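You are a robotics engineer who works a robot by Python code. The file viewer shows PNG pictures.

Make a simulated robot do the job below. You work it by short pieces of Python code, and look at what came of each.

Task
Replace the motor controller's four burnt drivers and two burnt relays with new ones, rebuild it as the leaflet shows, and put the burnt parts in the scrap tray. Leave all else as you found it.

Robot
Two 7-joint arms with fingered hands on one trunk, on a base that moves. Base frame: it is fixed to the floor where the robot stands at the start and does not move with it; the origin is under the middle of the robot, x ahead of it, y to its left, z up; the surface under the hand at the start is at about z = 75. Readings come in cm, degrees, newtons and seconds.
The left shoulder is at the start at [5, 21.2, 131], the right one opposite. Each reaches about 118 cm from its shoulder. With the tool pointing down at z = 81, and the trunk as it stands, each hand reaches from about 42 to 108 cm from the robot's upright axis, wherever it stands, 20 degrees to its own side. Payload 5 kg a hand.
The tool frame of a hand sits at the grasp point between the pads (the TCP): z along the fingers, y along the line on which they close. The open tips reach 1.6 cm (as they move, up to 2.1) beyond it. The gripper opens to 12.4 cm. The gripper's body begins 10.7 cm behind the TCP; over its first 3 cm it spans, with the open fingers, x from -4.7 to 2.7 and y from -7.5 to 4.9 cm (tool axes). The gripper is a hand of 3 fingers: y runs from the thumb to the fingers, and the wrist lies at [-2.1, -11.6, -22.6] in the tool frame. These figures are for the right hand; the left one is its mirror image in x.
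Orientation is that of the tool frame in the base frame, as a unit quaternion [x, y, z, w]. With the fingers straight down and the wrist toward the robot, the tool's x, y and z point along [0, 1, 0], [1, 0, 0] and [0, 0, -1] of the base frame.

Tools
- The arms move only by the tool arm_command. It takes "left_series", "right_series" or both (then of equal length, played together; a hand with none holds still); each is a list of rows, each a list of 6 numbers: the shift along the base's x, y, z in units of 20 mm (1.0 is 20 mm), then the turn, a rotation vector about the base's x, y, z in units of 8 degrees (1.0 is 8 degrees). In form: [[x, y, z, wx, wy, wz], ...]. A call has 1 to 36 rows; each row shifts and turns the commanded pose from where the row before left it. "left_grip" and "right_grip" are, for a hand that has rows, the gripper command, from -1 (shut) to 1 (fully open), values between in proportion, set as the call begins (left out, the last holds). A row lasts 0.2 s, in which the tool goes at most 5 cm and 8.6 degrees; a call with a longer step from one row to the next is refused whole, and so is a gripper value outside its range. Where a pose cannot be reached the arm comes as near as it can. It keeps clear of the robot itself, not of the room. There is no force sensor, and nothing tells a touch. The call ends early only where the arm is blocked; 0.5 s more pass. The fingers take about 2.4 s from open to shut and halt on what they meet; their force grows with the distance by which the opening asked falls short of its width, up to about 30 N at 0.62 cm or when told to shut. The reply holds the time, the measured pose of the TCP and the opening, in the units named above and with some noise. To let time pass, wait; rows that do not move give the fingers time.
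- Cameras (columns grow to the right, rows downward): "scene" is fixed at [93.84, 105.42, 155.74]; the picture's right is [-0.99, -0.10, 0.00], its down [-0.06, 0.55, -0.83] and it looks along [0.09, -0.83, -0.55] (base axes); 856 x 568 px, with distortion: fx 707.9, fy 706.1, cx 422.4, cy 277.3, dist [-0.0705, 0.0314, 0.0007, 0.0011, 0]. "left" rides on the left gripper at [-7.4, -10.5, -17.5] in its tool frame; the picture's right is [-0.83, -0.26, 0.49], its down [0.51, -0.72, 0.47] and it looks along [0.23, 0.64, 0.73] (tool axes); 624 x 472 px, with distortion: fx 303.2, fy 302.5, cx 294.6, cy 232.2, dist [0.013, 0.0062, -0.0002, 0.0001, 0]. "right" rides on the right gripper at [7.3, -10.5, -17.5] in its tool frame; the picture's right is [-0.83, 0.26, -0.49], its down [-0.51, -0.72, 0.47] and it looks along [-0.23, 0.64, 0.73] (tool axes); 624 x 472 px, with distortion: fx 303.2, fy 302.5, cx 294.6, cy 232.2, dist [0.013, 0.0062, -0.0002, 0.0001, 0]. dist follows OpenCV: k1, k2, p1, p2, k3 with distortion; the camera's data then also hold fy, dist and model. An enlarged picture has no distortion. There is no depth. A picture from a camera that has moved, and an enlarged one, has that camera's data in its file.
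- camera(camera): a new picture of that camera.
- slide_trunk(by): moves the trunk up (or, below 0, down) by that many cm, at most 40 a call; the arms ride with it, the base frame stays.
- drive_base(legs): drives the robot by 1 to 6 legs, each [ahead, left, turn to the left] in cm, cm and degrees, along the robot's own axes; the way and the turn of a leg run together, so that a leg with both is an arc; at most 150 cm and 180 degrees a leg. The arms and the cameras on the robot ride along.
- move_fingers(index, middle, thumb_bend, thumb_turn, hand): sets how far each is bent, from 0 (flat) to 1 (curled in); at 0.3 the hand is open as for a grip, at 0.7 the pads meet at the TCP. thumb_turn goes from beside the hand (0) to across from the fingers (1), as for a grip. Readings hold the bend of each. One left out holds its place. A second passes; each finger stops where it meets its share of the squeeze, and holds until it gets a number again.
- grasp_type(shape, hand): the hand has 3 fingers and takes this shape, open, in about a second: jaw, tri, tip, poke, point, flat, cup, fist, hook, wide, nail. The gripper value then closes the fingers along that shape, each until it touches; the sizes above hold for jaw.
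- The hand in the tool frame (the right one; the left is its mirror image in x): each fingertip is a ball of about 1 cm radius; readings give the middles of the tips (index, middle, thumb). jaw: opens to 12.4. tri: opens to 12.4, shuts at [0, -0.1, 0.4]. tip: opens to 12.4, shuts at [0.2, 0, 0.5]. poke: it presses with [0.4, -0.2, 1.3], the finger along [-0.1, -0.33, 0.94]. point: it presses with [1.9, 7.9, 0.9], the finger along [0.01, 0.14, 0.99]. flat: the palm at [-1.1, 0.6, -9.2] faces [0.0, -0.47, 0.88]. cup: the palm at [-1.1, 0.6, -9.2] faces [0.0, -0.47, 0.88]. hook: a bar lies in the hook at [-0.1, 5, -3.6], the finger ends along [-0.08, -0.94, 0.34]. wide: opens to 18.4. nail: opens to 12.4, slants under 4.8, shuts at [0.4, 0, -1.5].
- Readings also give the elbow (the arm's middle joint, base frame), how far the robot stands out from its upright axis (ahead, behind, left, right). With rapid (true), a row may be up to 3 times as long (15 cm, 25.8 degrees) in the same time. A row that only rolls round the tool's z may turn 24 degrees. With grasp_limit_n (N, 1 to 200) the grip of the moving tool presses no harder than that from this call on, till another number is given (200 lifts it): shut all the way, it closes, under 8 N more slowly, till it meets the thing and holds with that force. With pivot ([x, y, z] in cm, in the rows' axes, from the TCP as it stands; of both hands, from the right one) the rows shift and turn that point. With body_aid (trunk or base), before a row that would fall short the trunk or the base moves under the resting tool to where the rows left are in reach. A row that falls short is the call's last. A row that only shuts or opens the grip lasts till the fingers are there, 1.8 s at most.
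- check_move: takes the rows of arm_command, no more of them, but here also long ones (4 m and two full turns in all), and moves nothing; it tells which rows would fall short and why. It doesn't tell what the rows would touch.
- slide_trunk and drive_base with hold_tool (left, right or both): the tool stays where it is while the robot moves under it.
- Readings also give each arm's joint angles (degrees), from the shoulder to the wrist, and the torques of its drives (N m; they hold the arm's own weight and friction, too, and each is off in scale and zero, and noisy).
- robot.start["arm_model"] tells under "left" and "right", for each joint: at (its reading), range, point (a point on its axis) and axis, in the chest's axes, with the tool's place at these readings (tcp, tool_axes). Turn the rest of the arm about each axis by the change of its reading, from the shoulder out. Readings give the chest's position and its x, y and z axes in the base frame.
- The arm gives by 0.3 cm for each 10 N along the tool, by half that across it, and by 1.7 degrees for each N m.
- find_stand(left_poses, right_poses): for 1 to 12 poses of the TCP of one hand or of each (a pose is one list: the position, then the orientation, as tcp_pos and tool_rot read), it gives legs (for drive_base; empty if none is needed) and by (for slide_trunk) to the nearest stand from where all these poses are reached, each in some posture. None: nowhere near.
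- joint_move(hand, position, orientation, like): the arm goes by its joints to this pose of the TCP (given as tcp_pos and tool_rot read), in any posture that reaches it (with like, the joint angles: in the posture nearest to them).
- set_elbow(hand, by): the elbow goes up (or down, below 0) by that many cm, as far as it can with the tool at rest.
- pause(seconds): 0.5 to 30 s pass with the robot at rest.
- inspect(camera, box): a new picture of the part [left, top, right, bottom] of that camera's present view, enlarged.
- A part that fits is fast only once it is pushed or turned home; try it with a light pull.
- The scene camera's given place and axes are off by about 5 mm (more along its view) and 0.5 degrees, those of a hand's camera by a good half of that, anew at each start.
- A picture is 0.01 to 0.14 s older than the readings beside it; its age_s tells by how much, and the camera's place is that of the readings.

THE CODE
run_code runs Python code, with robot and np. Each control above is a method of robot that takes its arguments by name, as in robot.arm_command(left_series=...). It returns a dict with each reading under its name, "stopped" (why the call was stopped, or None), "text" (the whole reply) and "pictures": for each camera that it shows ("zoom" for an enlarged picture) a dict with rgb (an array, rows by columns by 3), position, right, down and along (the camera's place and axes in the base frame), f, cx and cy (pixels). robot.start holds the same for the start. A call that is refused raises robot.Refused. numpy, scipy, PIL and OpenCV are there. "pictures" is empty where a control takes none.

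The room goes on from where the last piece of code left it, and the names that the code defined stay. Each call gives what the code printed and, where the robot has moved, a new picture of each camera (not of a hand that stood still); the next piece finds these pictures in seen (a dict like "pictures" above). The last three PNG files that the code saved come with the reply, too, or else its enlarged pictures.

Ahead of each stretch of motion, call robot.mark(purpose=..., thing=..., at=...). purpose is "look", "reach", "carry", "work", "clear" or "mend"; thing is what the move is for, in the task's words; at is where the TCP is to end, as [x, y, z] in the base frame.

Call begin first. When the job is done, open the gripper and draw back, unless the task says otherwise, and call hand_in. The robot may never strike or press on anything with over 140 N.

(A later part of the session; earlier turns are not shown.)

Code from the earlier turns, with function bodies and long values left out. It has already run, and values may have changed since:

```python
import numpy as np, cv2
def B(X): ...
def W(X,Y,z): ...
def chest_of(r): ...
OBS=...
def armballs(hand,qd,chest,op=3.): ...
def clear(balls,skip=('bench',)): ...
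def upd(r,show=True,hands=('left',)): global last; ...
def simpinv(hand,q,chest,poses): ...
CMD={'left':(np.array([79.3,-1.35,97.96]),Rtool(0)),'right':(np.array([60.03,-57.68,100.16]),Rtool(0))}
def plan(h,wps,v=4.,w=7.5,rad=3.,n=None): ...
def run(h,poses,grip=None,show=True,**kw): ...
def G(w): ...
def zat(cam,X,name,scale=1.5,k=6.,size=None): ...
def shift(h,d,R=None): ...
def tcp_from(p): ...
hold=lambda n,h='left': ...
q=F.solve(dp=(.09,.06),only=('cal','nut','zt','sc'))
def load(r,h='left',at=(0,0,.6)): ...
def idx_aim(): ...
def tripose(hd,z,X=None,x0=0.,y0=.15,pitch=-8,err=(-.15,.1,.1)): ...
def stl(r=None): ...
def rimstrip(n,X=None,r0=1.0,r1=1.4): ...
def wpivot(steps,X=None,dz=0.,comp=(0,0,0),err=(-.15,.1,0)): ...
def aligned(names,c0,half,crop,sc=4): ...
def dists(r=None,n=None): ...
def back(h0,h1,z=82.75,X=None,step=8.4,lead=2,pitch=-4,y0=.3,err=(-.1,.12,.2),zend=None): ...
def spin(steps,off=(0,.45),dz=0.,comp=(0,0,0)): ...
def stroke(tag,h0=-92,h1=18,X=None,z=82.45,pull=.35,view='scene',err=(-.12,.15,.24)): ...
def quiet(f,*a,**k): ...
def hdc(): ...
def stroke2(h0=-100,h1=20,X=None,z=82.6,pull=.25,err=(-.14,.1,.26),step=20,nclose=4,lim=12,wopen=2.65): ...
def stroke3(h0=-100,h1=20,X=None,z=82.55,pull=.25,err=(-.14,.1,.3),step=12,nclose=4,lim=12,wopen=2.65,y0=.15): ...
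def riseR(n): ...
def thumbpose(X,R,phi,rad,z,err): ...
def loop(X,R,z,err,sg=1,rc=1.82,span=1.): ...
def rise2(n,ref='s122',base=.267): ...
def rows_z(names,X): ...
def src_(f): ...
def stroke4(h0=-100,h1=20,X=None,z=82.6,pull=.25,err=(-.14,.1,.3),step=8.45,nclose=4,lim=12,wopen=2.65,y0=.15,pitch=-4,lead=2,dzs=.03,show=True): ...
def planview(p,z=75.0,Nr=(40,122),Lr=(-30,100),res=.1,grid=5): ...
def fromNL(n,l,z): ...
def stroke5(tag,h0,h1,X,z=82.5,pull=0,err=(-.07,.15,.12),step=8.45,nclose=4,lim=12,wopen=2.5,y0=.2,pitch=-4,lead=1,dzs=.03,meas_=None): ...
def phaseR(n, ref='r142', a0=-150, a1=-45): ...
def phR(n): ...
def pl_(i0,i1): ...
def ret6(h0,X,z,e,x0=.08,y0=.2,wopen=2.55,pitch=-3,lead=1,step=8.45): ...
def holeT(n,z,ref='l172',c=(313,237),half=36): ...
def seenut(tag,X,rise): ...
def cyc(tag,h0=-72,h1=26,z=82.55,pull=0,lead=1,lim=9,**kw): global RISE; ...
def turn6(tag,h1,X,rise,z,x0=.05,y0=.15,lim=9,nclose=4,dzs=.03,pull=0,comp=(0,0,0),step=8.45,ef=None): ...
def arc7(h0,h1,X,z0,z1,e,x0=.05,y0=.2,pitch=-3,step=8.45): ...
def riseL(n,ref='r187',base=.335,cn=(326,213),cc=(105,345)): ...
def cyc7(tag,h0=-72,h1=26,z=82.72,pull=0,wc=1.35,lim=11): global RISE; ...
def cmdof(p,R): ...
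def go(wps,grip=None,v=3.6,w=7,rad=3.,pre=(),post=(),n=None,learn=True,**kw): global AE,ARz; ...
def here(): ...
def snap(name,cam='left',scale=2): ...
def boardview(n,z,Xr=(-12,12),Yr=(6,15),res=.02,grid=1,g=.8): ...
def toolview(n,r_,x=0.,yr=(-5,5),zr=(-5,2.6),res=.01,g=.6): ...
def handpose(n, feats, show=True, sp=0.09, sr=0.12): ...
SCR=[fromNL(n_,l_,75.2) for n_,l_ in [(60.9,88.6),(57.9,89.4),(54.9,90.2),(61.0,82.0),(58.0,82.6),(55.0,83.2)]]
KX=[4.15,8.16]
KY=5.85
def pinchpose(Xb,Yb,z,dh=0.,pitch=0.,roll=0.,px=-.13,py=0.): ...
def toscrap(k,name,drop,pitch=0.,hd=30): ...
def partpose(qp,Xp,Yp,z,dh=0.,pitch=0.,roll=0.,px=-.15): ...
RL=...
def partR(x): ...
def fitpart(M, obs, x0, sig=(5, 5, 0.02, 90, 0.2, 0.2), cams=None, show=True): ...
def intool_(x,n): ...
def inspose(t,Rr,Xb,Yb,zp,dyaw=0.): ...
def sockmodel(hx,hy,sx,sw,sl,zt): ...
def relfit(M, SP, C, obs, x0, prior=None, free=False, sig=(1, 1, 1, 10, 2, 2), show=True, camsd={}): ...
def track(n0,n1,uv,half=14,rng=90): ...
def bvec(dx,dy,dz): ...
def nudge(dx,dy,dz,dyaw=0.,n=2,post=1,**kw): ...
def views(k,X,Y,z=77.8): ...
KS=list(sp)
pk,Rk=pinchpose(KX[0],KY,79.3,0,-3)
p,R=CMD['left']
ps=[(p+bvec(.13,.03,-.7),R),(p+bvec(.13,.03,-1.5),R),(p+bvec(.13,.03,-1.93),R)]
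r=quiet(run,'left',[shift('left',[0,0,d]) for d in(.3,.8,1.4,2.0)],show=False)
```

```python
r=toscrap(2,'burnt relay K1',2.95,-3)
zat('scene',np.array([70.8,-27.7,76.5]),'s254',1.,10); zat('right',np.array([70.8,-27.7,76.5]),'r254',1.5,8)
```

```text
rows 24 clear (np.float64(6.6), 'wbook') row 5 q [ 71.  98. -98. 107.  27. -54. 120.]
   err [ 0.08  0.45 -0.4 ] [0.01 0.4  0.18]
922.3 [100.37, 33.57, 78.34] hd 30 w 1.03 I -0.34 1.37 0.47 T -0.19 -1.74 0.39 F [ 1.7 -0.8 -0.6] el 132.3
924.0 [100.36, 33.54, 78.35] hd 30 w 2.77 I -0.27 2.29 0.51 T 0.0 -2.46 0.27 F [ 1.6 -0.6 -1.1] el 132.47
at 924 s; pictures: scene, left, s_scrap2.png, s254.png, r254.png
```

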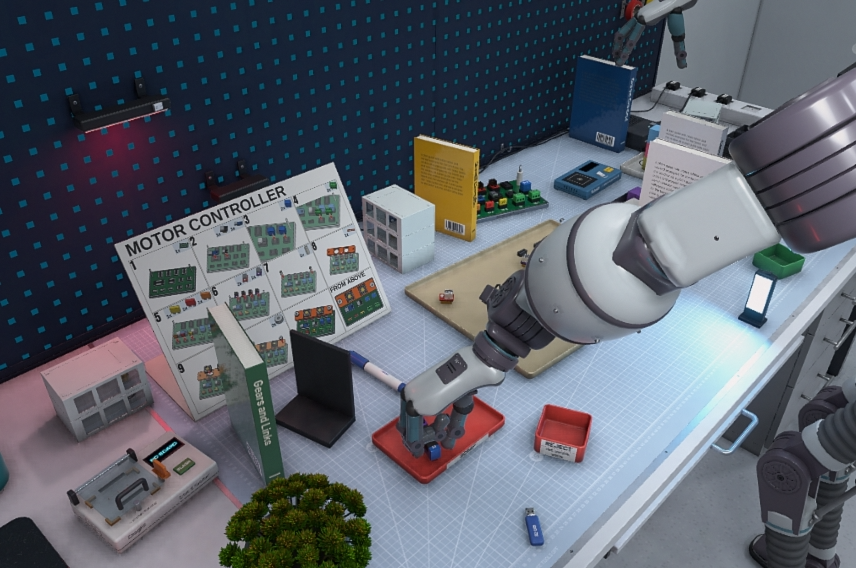

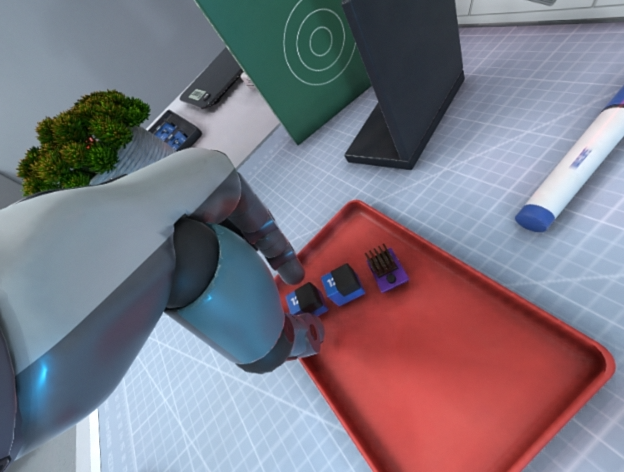

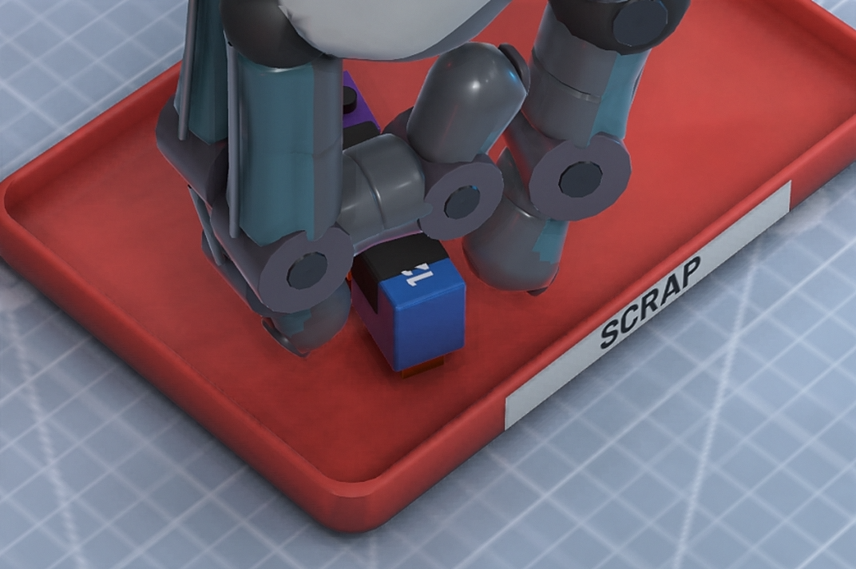

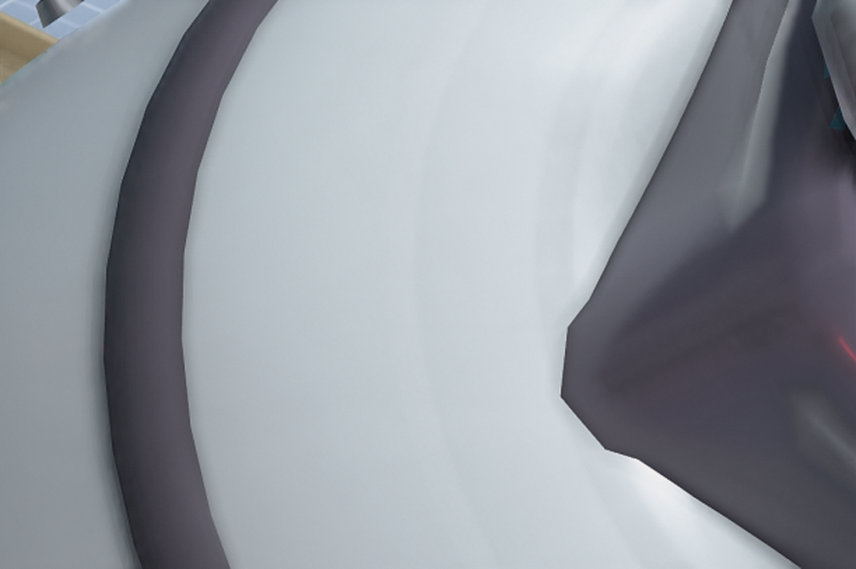

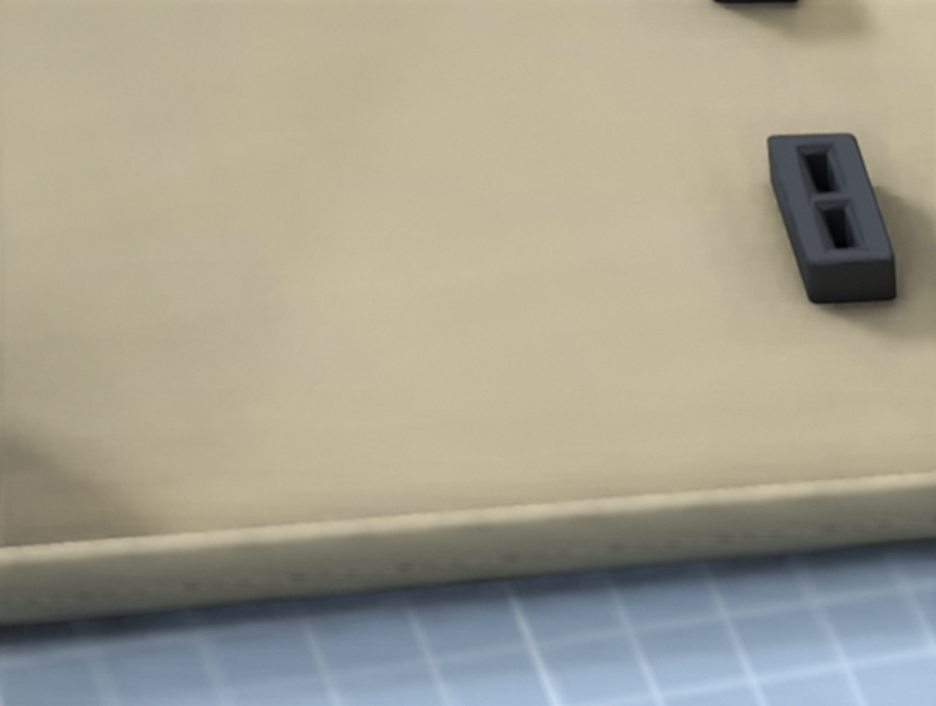

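```python
snap('r255','right',2)
print(q['Kb'])
for dh in (-15,-8,0,8,15):
  out=[]
  for roll in (0,-5,-10,-15,-20):
    pk,Rk=partpose(q['Kb'],0,0,78.05,dh,-3,roll)
    c=chest_of(last); ps=plan('left',[cmdof(here()[0]+[0,0,8],here()[1]),cmdof(pk+[6,8,10],Rk),cmdof(pk+[0,0,4],Rk),cmdof(pk,Rk)],v=4,w=7,rad=3)
    qs=simpinv('left',np.array(last['left_joint angles']),c,ps); cl=[clear(armballs('left',qq,c,3.))[0] for qq in qs]; i=int(np.argmin([x[0] for x in cl]))
    out.append((roll,float(cl[i][0]),cl[i][1],i-len(ps)))
  print(dh,out)
```

```text
[  70.83   -27.697 -124.981]
-15 [(0, 0.8, 'wbook', -2), (-5, 2.3, 'wbook', -2), (-10, 3.9, 'wbook', -2), (-15, 5.5, 'wbook', -2), (-20, 7.2, 'wbook', -2)]
-8 [(0, -0.7, 'wbook', -2), (-5, 0.9, 'wbook', -2), (-10, 2.5, 'wbook', -2), (-15, 4.1, 'wbook', -2), (-20, 5.8, 'wbook', -2)]
0 [(0, -2.4, 'wbook', -2), (-5, -0.7, 'wbook', -2), (-10, 0.9, 'wbook', -2), (-15, 2.5, 'wbook', -2), (-20, 4.2, 'wbook', -2)]
8 [(0, -2.4, 'wbook', -2), (-5, -2.3, 'wbook', -2), (-10, -0.6, 'wbook', -2), (-15, 1.0, 'wbook', -2), (-20, 2.6, 'wbook', -2)]
15 [(0, -2.4, 'wbook', -2), (-5, -2.4, 'wbook', -2), (-10, -1.9, 'wbook', -2), (-15, -0.3, 'wbook', -2), (-20, 1.3, 'wbook', -2)]
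at 924 s; pictures: r255.png
```

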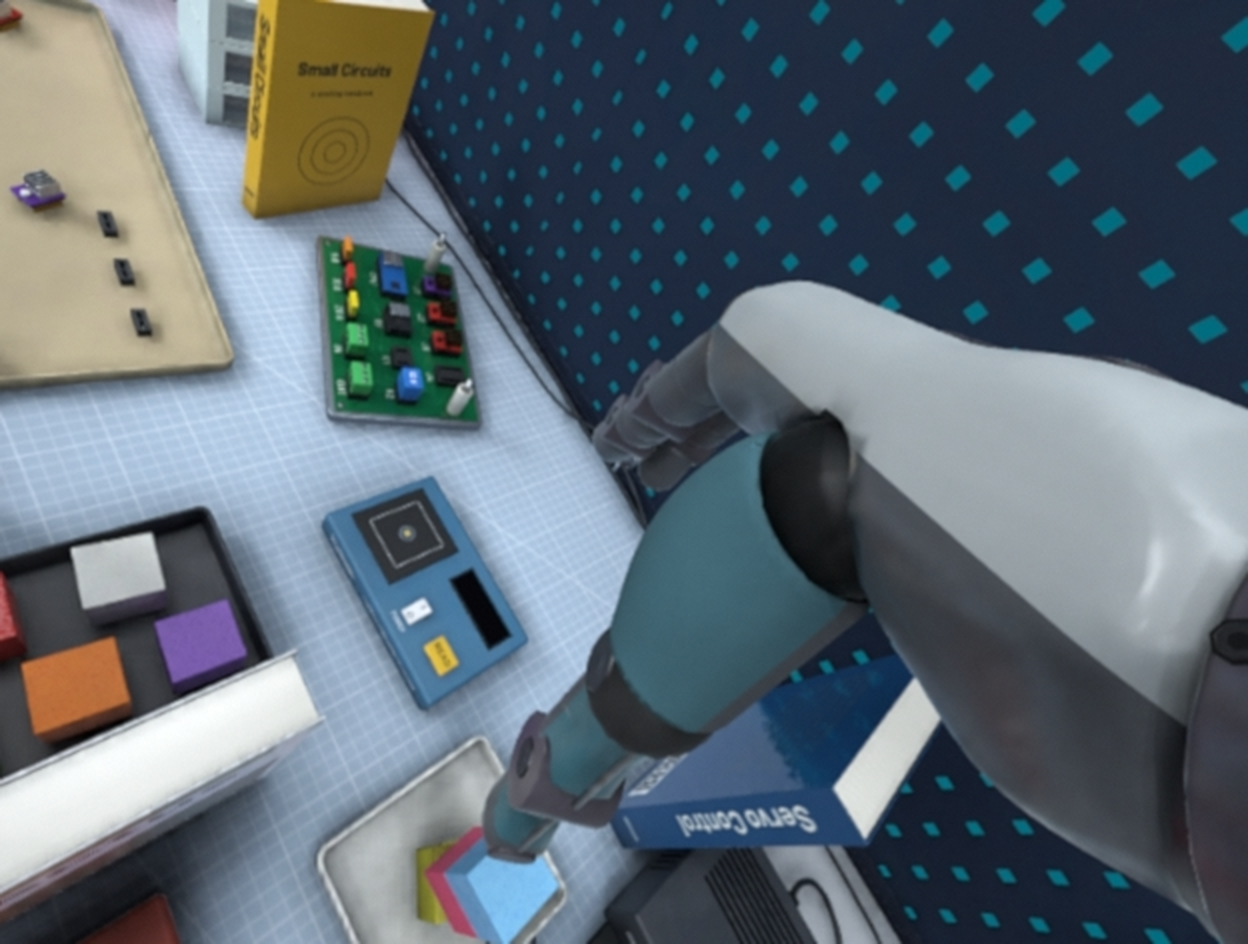

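```python
print(OBS['wbook'])
def tryp(wps):
    c=chest_of(last); ps=plan('left',[cmdof(*x) for x in wps],v=4,w=7,rad=3)
    qs=simpinv('left',np.array(last['left_joint angles']),c,ps); cl=[clear(armballs('left',qq,c,3.))[0] for qq in qs]; i=int(np.argmin([x[0] for x in cl]))
    return len(ps),float(cl[i][0]),cl[i][1],i-len(ps),cl[-1],np.round(qs[-1])
p0,R0=here()
for roll in(-14,-17,-20):
    pk,Rk=partpose(q['Kb'],0,0,78.05,3,-3,roll); pb,Rb=pinchpose(KX[0],KY,79.2,5,-3,roll)
    a=[(p0+[0,0,8],R0),(pk+[6,8,10],Rk),(pk+[0,0,4],Rk),(pk,Rk)]
    print(roll,tryp(a)); print('   ',tryp(a+[(pk+[2,1,6],Rk),(pb+[0,0,8],Rb),(pb,Rb)]))
```

```text
((52.5, 69.7), (12, 16), 99.7)
-14 (22, 1.6, 'wbook', -2, (np.float64(1.6), 'wbook'), array([ 71.,  53., -91., 123.,   9., -66., 104.]))
    (32, 2.1, 'wbook', -13, (np.float64(5.3), 'ybook0'), array([ 89.,  32., -94.,  74.,  55., -32.,  52.]))
-17 (22, 2.6, 'wbook', -2, (np.float64(2.6), 'wbook'), array([ 71.,  54., -92., 123.,   8., -62., 106.]))
    (32, 3.1, 'wbook', -13, (np.float64(4.1), 'ybook0'), array([ 90.,  32., -97.,  73.,  60., -28.,  51.]))
-20 (22, 3.6, 'wbook', -2, (np.float64(3.6), 'wbook'), array([ 70.,  55., -92., 123.,   7., -59., 108.]))
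    (32, 2.9, 'ybook0', -1, (np.float64(2.9), 'ybook0'), array([  92.,   32., -100.,   73.,   65.,  -24.,   50.]))
at 924 s; pictures: none, as the robot has not moved
```

```python
p0,R0=here(); pk,Rk=partpose(q['Kb'],0,0,78.05,4,-3,-16)
robot.mark(purpose='reach',thing='new relay',at=list(np.round(pk,1)))
r=go([(p0+[0,0,7],R0),(pk+[7,10,9],Rk),(pk+[0,0,5.5],Rk),(pk+[0,0,2.2],Rk)],v=4.4,rad=4)
Kc=np.array([*q['Kb'][:2],76.7]); zat('left',Kc,'l256',1.5,6); zat('scene',Kc,'s256',1.,14)
```

```text
rows 19 clear (np.float64(2.1), 'wbook') row 18 q [ 73.  54. -91. 125.  10. -66. 106.]
   err [ 0.18  0.23 -0.33] [0.23 0.09 0.16]
928.3 [71.14, -27.55, 80.34] hd -30 w 2.73 I -0.27 2.29 0.51 T 0.0 -2.46 0.27 F [-1.  -0.4  0.3] el 112.7
at 928 s; pictures: scene, left, l256.png, s256.png
```

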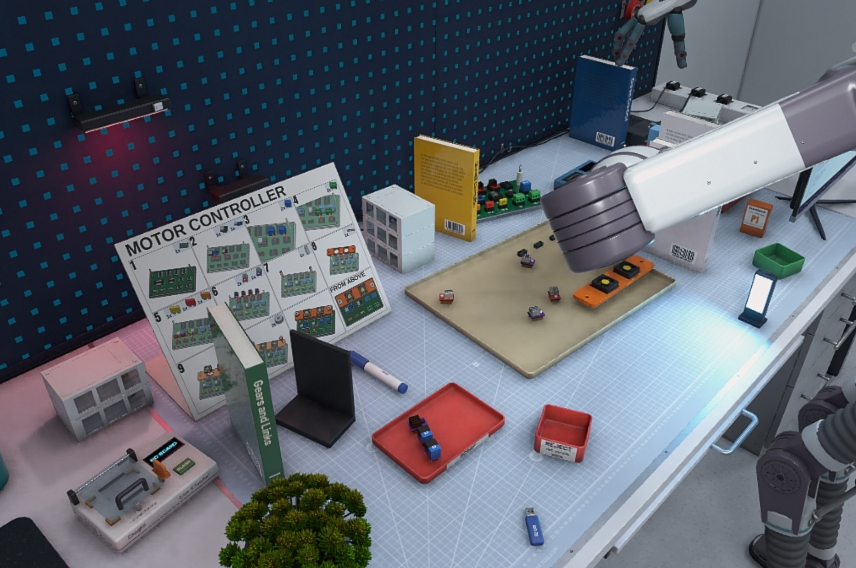

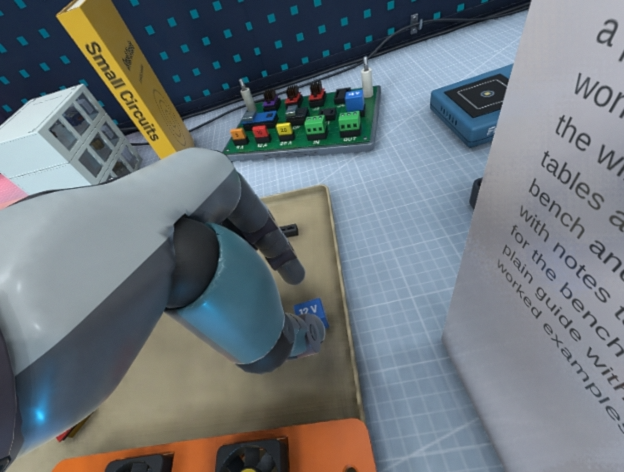

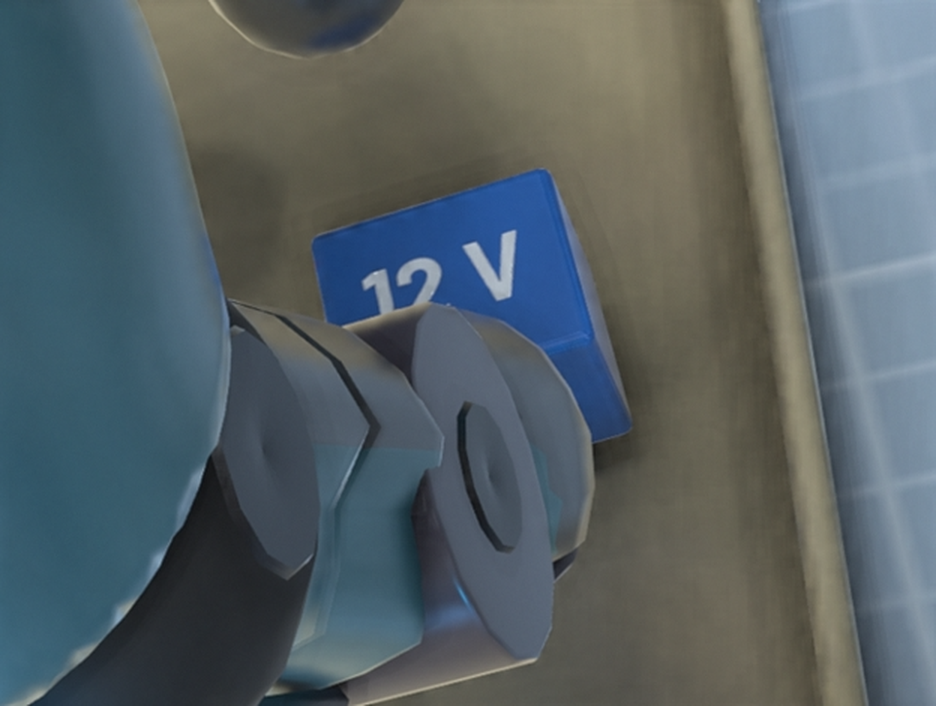

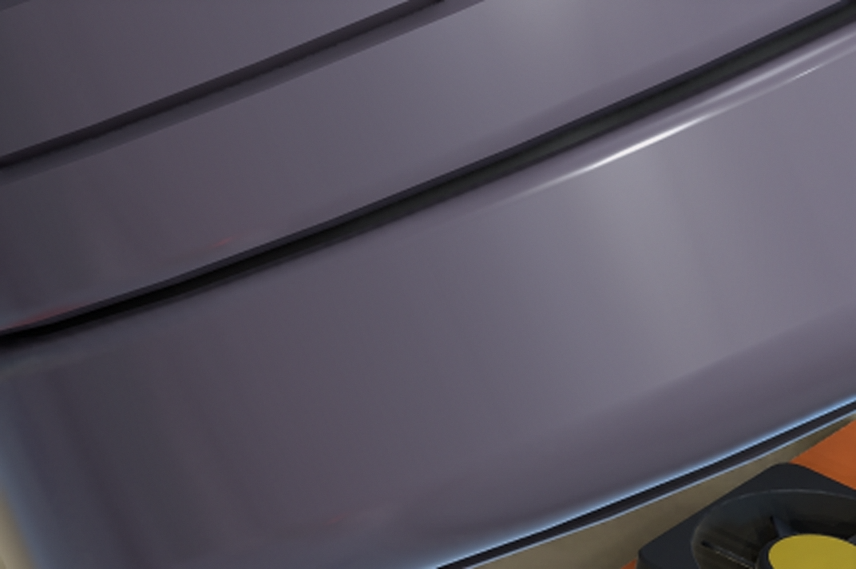

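```python
x=fitpart(RL,{'l256':{'tBL':(312,238),'tBR':(547,167),'tFR':(586,340),'bFR':(632,430)}},[70.83,-27.7,75.14,-125,0,0])
t,Rr=intool_(x,'l256'); pc,Rc_=tcp_from('l256'); print(pc,here()[0])
qk=np.array([x[0],x[1],x[3]]); pk,Rk=partpose(qk,0,0,78.05,4,-3,-16); print(pk,pk-pc)
```

```text
part [  70.83  -27.85   75.15 -125.07    0.02   -0.04] +- [0.02 0.01 0.02 0.57 0.2  0.2 ] off [-0. -0.] res [[0.06, 0.0, -0.03, 0.05, 0.01, -0.03, -0.04, -0.01]]
  in tool: pins [ 1.04 -0.28  5.12]  at 2.2 up [ 0.43 -0.17  3.01]  yaw -3.9  up axis [-0.274  0.049 -0.96 ]
[ 71.065 -27.507  80.361] [ 71.091 -27.498  80.313]
[ 70.982 -27.531  78.05 ] [-0.083 -0.024 -2.311]
at 928 s; pictures: none, as the robot has not moved
```

```python
d=pk-(pc+here()[0])/2; p,R=CMD['left']
ps=[(p+d*[1,1,.4],R),(p+d*[1,1,.8],R),(p+d,R)]
r=quiet(run,'left',ps,grip=G(2.4),show=False); stl()
zat('left',Kc,'l257',1.5,6)
assert abs(load(r)[0][2])<4
r=quiet(run,'left',hold(4),grip=-1,grasp_limit_n=18,show=False); stl()
zat('left',Kc,'l258',1.5,6)
```

```text
929.4 [70.84, -27.56, 77.82] hd -30 w 2.55 I -0.14 2.1 0.51 T -0.01 -2.22 0.28 F [-0.2 -1.  -1.2] el 111.66
931.1 [70.86, -27.57, 77.84] hd -30 w 1.58 I -0.26 1.43 0.56 T 0.03 -1.58 0.28 F [-0.9 -0.3 -0.1] el 111.66
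at 931 s; pictures: scene, left, l257.png, l258.png
```

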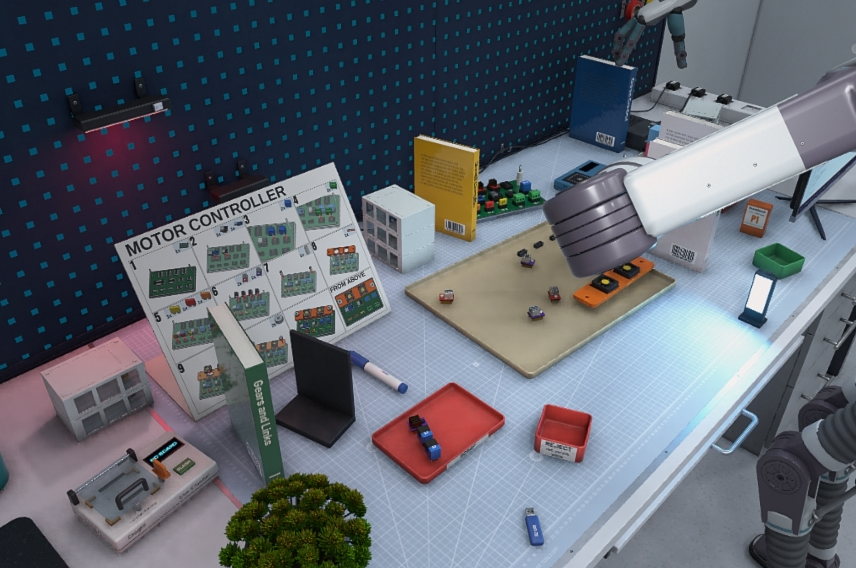

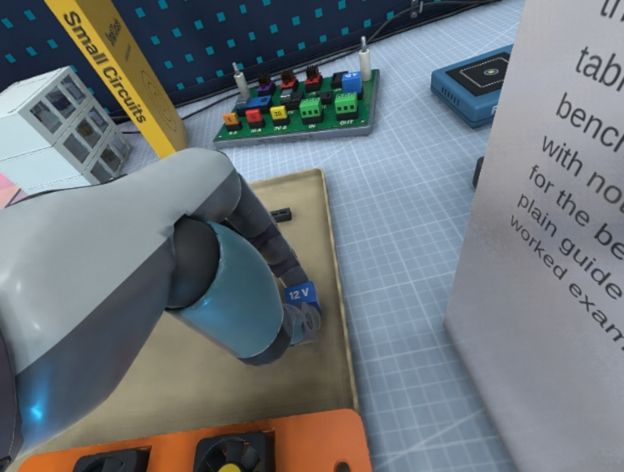

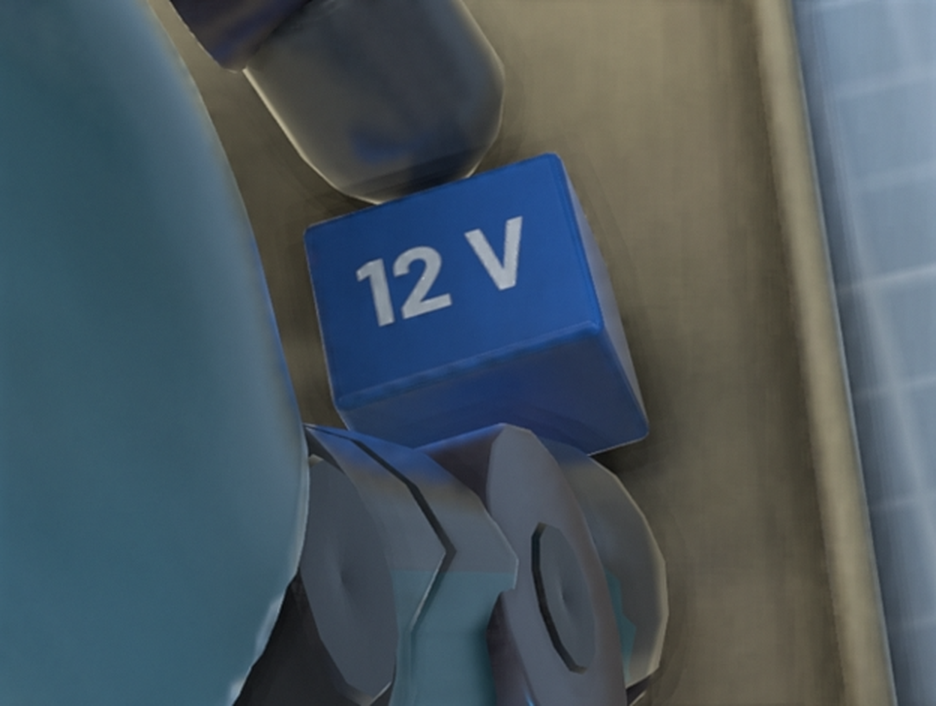

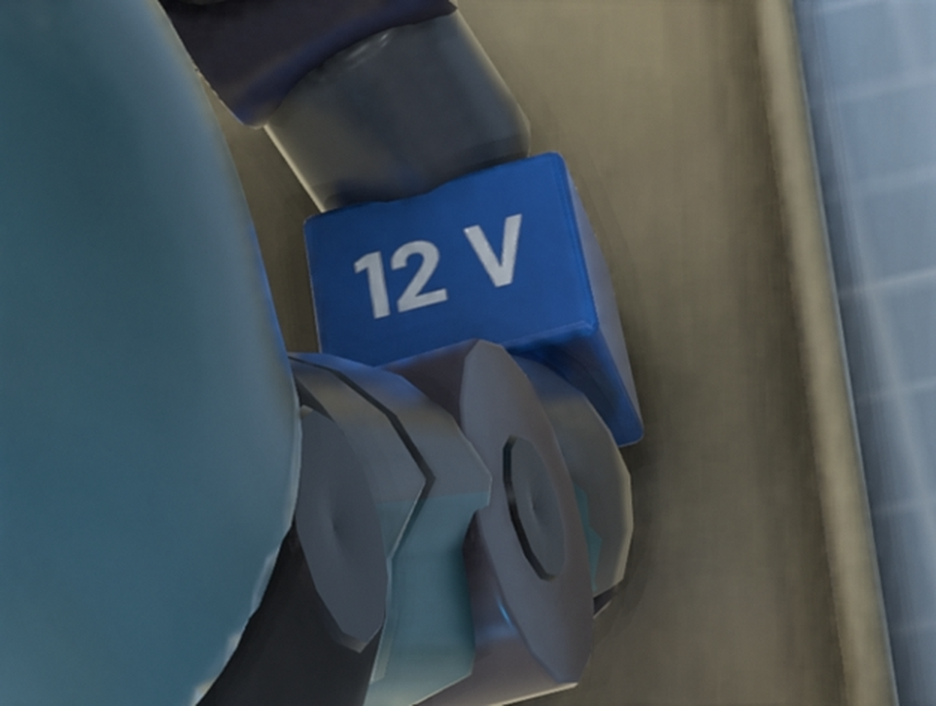

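```python
r=quiet(run,'left',hold(1),show=False); stl()
zat('left',Kc,'l259',1.5,6)
```

```text
931.5 [70.86, -27.57, 77.84] hd -30 w 1.58 I -0.26 1.43 0.56 T 0.03 -1.58 0.28 F [-0.5 -0.6 -0.4] el 111.66
at 932 s; pictures: scene, l259.png
```

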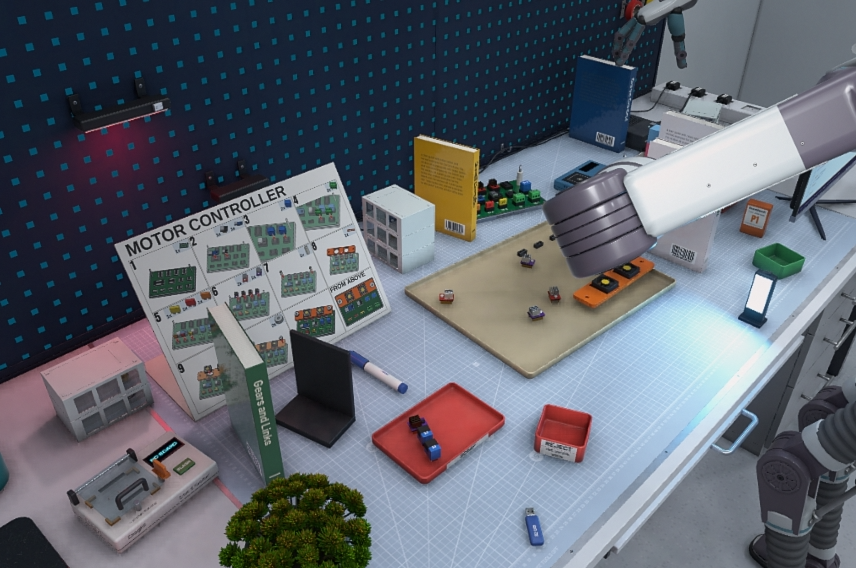

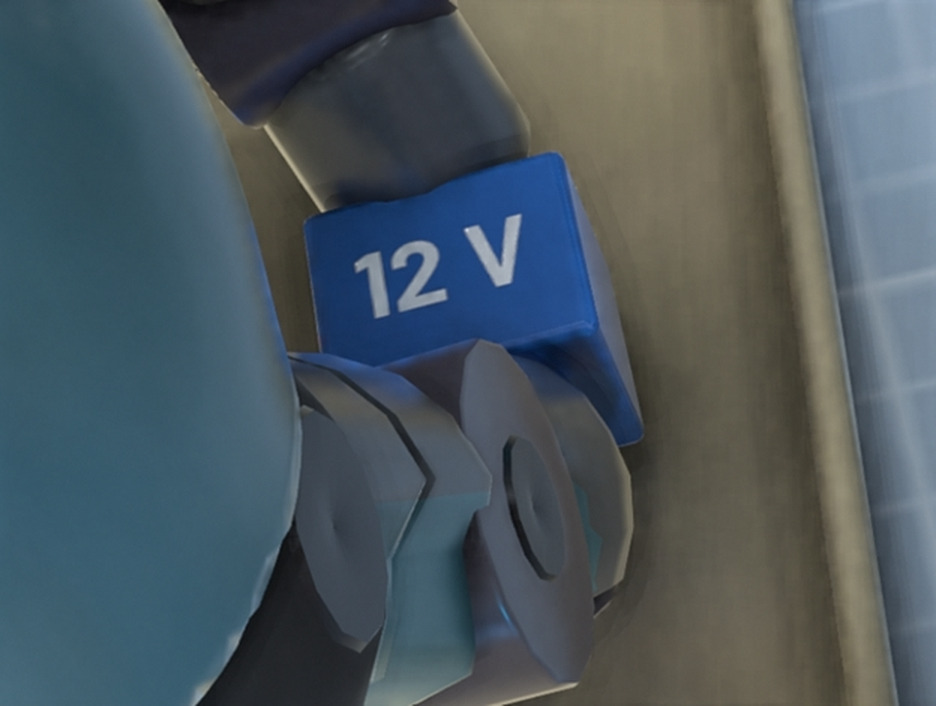

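```python
x=fitpart(RL,{'l259':{'tBL':(303,221),'tBR':(561,151),'tFR':(594,328),'bFR':(643,440)}},[70.83,-27.85,75.14,-125,0,0],sig=(5,5,.02,90,1,1))
t,Rr=intool_(x,'l259'); IN=(t,Rr)
p0,R0=here(); pk,Rk=inspose(t,Rr,KX[0]+.1,KY,77.9); print(B(pk))
robot.mark(purpose='carry',thing='new relay',at=list(np.round(pk,1)))
AE=np.array([-.1,.25,-.45]); p0,R0=here()
wps=[(p0+[0,0,3],R0),(p0+[5,-1,8],R0),(pk+[-2,4,7],Rk),(pk+[0,0,4.5],Rk),(pk,Rk)]
r=go(wps,v=3.6,rad=3,post=1)
views(260,KX[0],KY)
```

```text
part [  70.89  -27.87   75.15 -126.53   -0.29    0.47] +- [0.03 0.03 0.02 0.68 0.71 0.68] off [-0. -0.] res [[0.09, 0.01, -0.05, 0.05, -0.01, -0.01, -0.02, -0.03]]
  in tool: pins [0.47 0.01 2.84]  at 2.2 up [-0.15  0.12  0.73]  yaw -5.3  up axis [-0.282  0.054 -0.958]
[ 3.921  5.652 80.752]
rows 14 clear (np.float64(2.0), 'wbook') row 0 q [ 91.  33. -96.  76.  58. -30.  54.]
   err [ 0.25  0.2  -0.6 ] [0.17 0.24 0.02]
934.5 [90.15, -51.09, 80.6] hd -52 w 1.58 I -0.26 1.43 0.56 T 0.03 -1.58 0.28 F [-0.9 -0.2  0.2] el 116.66
at 935 s; pictures: scene, left, l260.png, s260.png, r260.png
```

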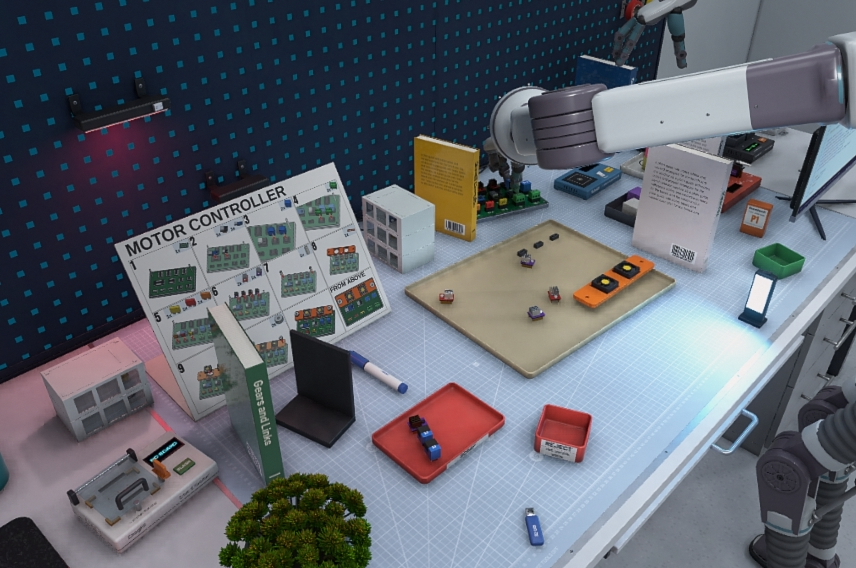

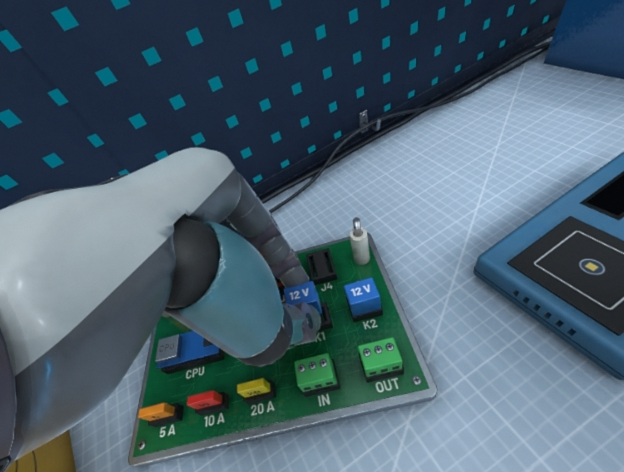

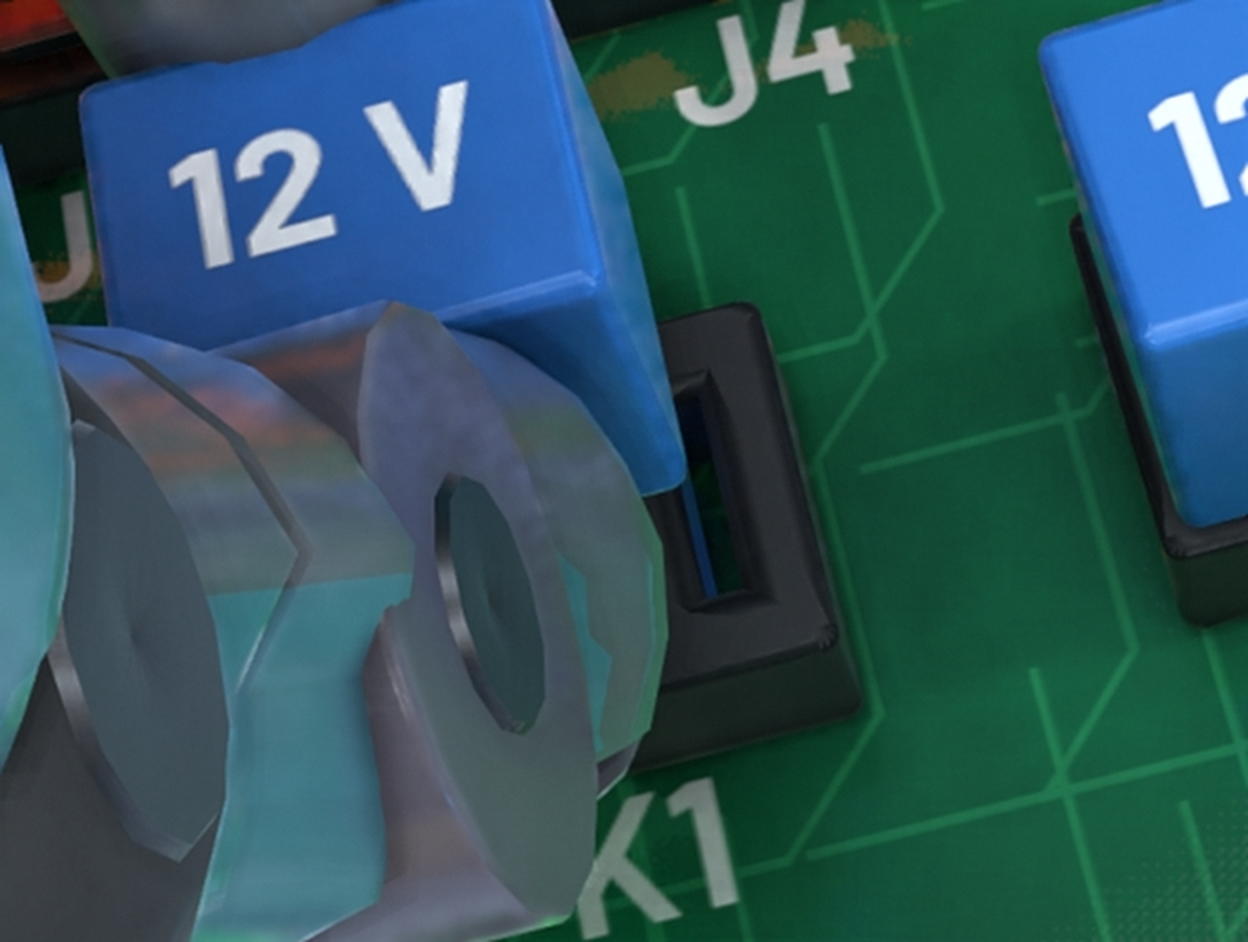

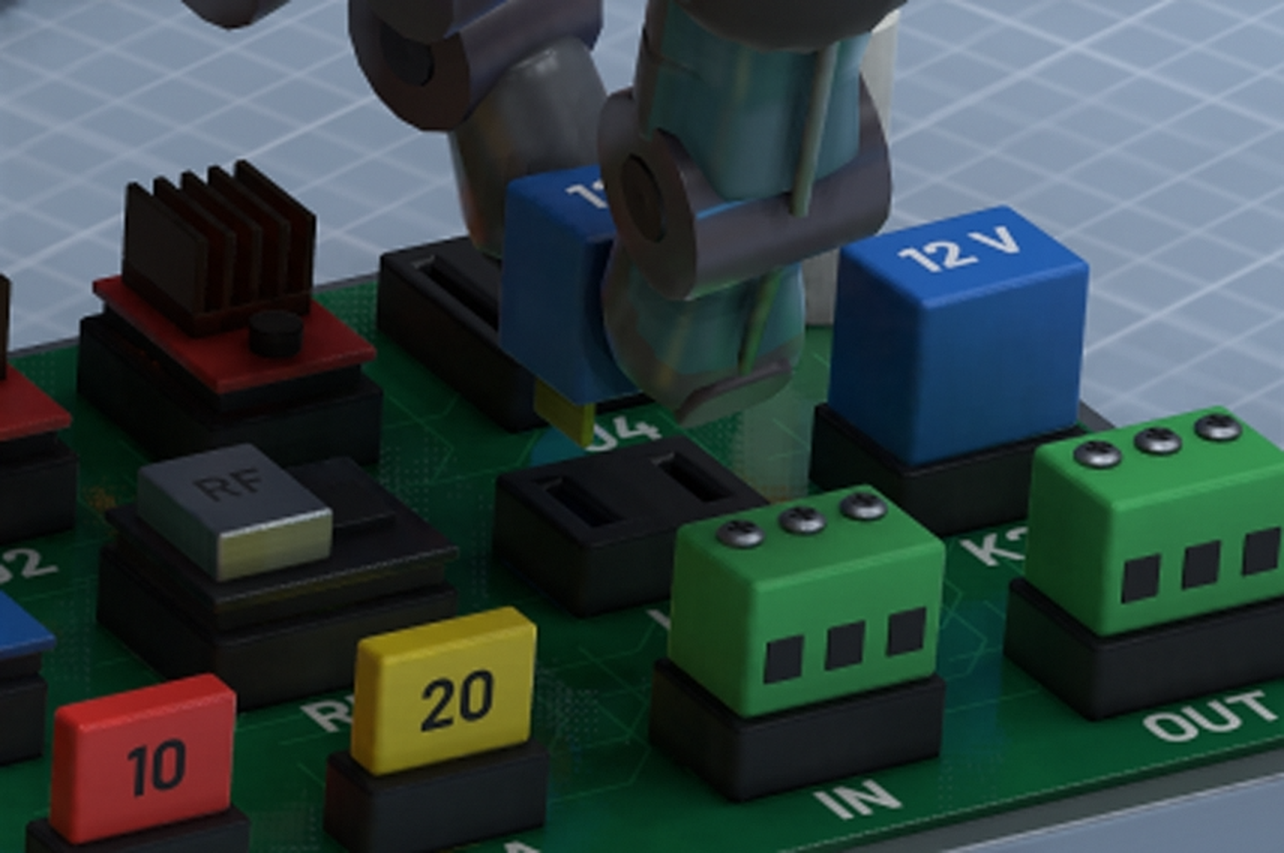

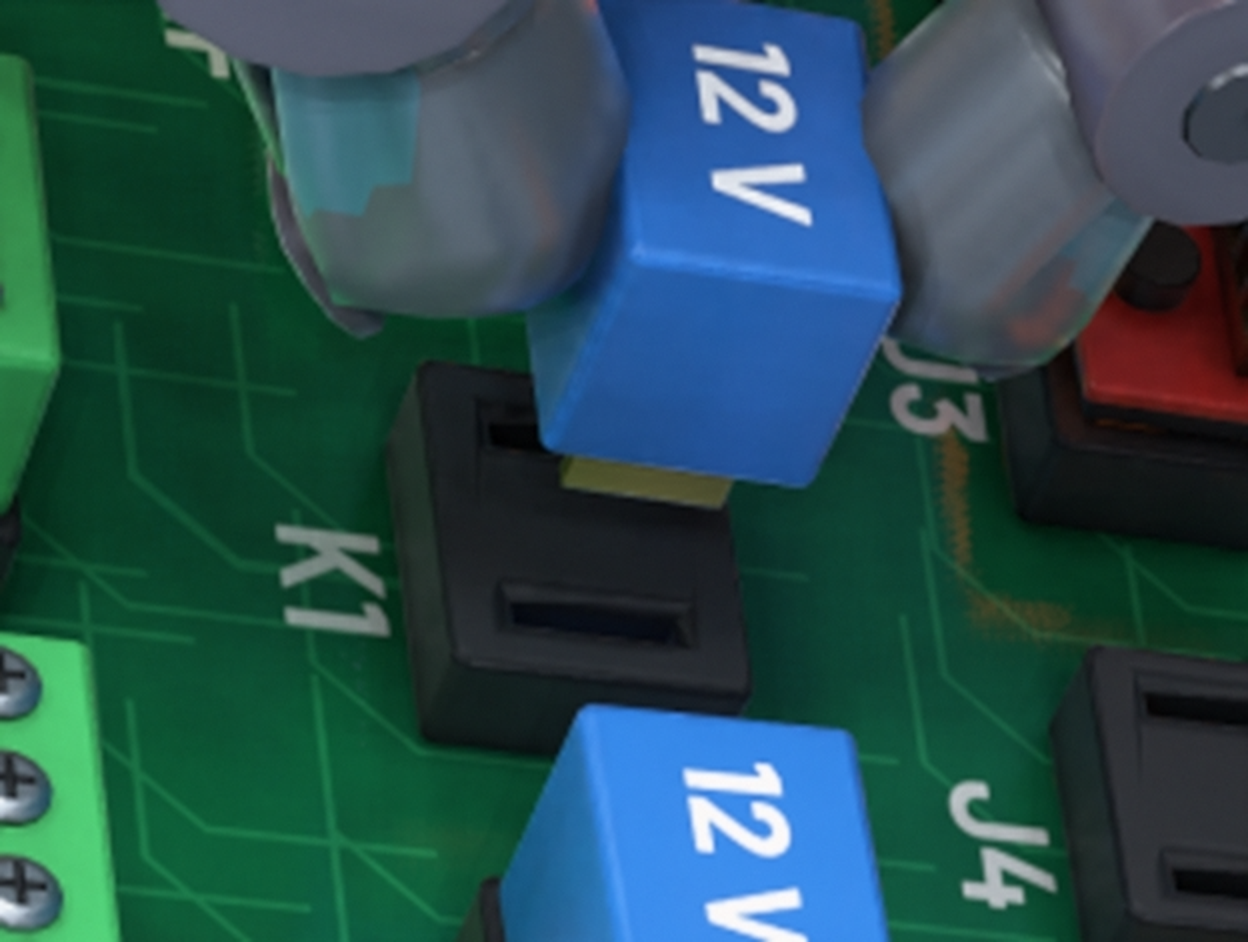

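```python
obs={'l260':{'tFR':(589,281),'tBL':(79,92),'bFR':(687,486),'StBR':(754,301),'StFR':(832,640),'SbFR':(864,710),'oBR':(709,369),'oFR':(775,599),'iFR':(692,613)},
's260':{'tBL':(508,181),'bBL':(499,345),'bFL':(576,406),'pFL':(584,445),'pBL':(535,410),'StBL':(497,475),'StBR':(681,435),'StFL':(585,545),'SbFL':(582,619),'oBL':(532,481),'oFL':(592,530),'iBL':(568,473),'iFL':(625,520),'iBR':(644,459),'oBR':(678,451),'iFR':(703,504),'oFR':(737,496)},
'r260':{'tBR':(901,297),'tBL':(862,22),'tFR':(638,255),'bFR':(542,449),'bBR':(809,489),'pFR':(560,485),'pBR':(721,508),'StFR':(455,660),'StBR':(750,693),'SbFR':(422,740),'StFL':(420,361),'oFR':(501,627),'oBR':(694,649),'iFR':(499,578),'iBR':(691,599)}}
xr,cs,_=relfit(RL,KS,(KX[0],KY),obs,[0,0,77.8,0,0,0])
```

```text
part rel socket [-0.27  0.03 77.97 -0.14 -0.88 -0.53] +- [0.01 0.01 0.01 0.44 0.33 0.37]
  cams [[-0.05, -0.12, 0.2, 0.27], [-0.07, 0.05, -0.01, 0.06], [-0.11, 0.01, 0.28, -0.1]] sock [ 1.15  0.92  0.69  0.2   0.61 77.03]
   l260 {'tBL': [0.04, 0.0], 'bFR': [-0.02, -0.03], 'SbFR': [0.0, 0.03], 'oFR': [-0.04, -0.01]}
   s260 {'pFL': [-0.04, 0.01]}
   r260 {'tBL': [-0.03, 0.05], 'bFR': [0.04, -0.01], 'pBR': [-0.03, 0.01]}
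at 935 s; pictures: none, as the robot has not moved
```

```python
r=nudge(.27,-.03,-.8,0); views(261,KX[0],KY)
```

```text
935.4 [89.77, -51.25, 79.93] hd -52 w 1.58 I -0.26 1.43 0.56 T 0.03 -1.58 0.28 F [-0.9 -1.2 -1.3] el 116.47
at 935 s; pictures: scene, left, l261.png, s261.png, r261.png
```

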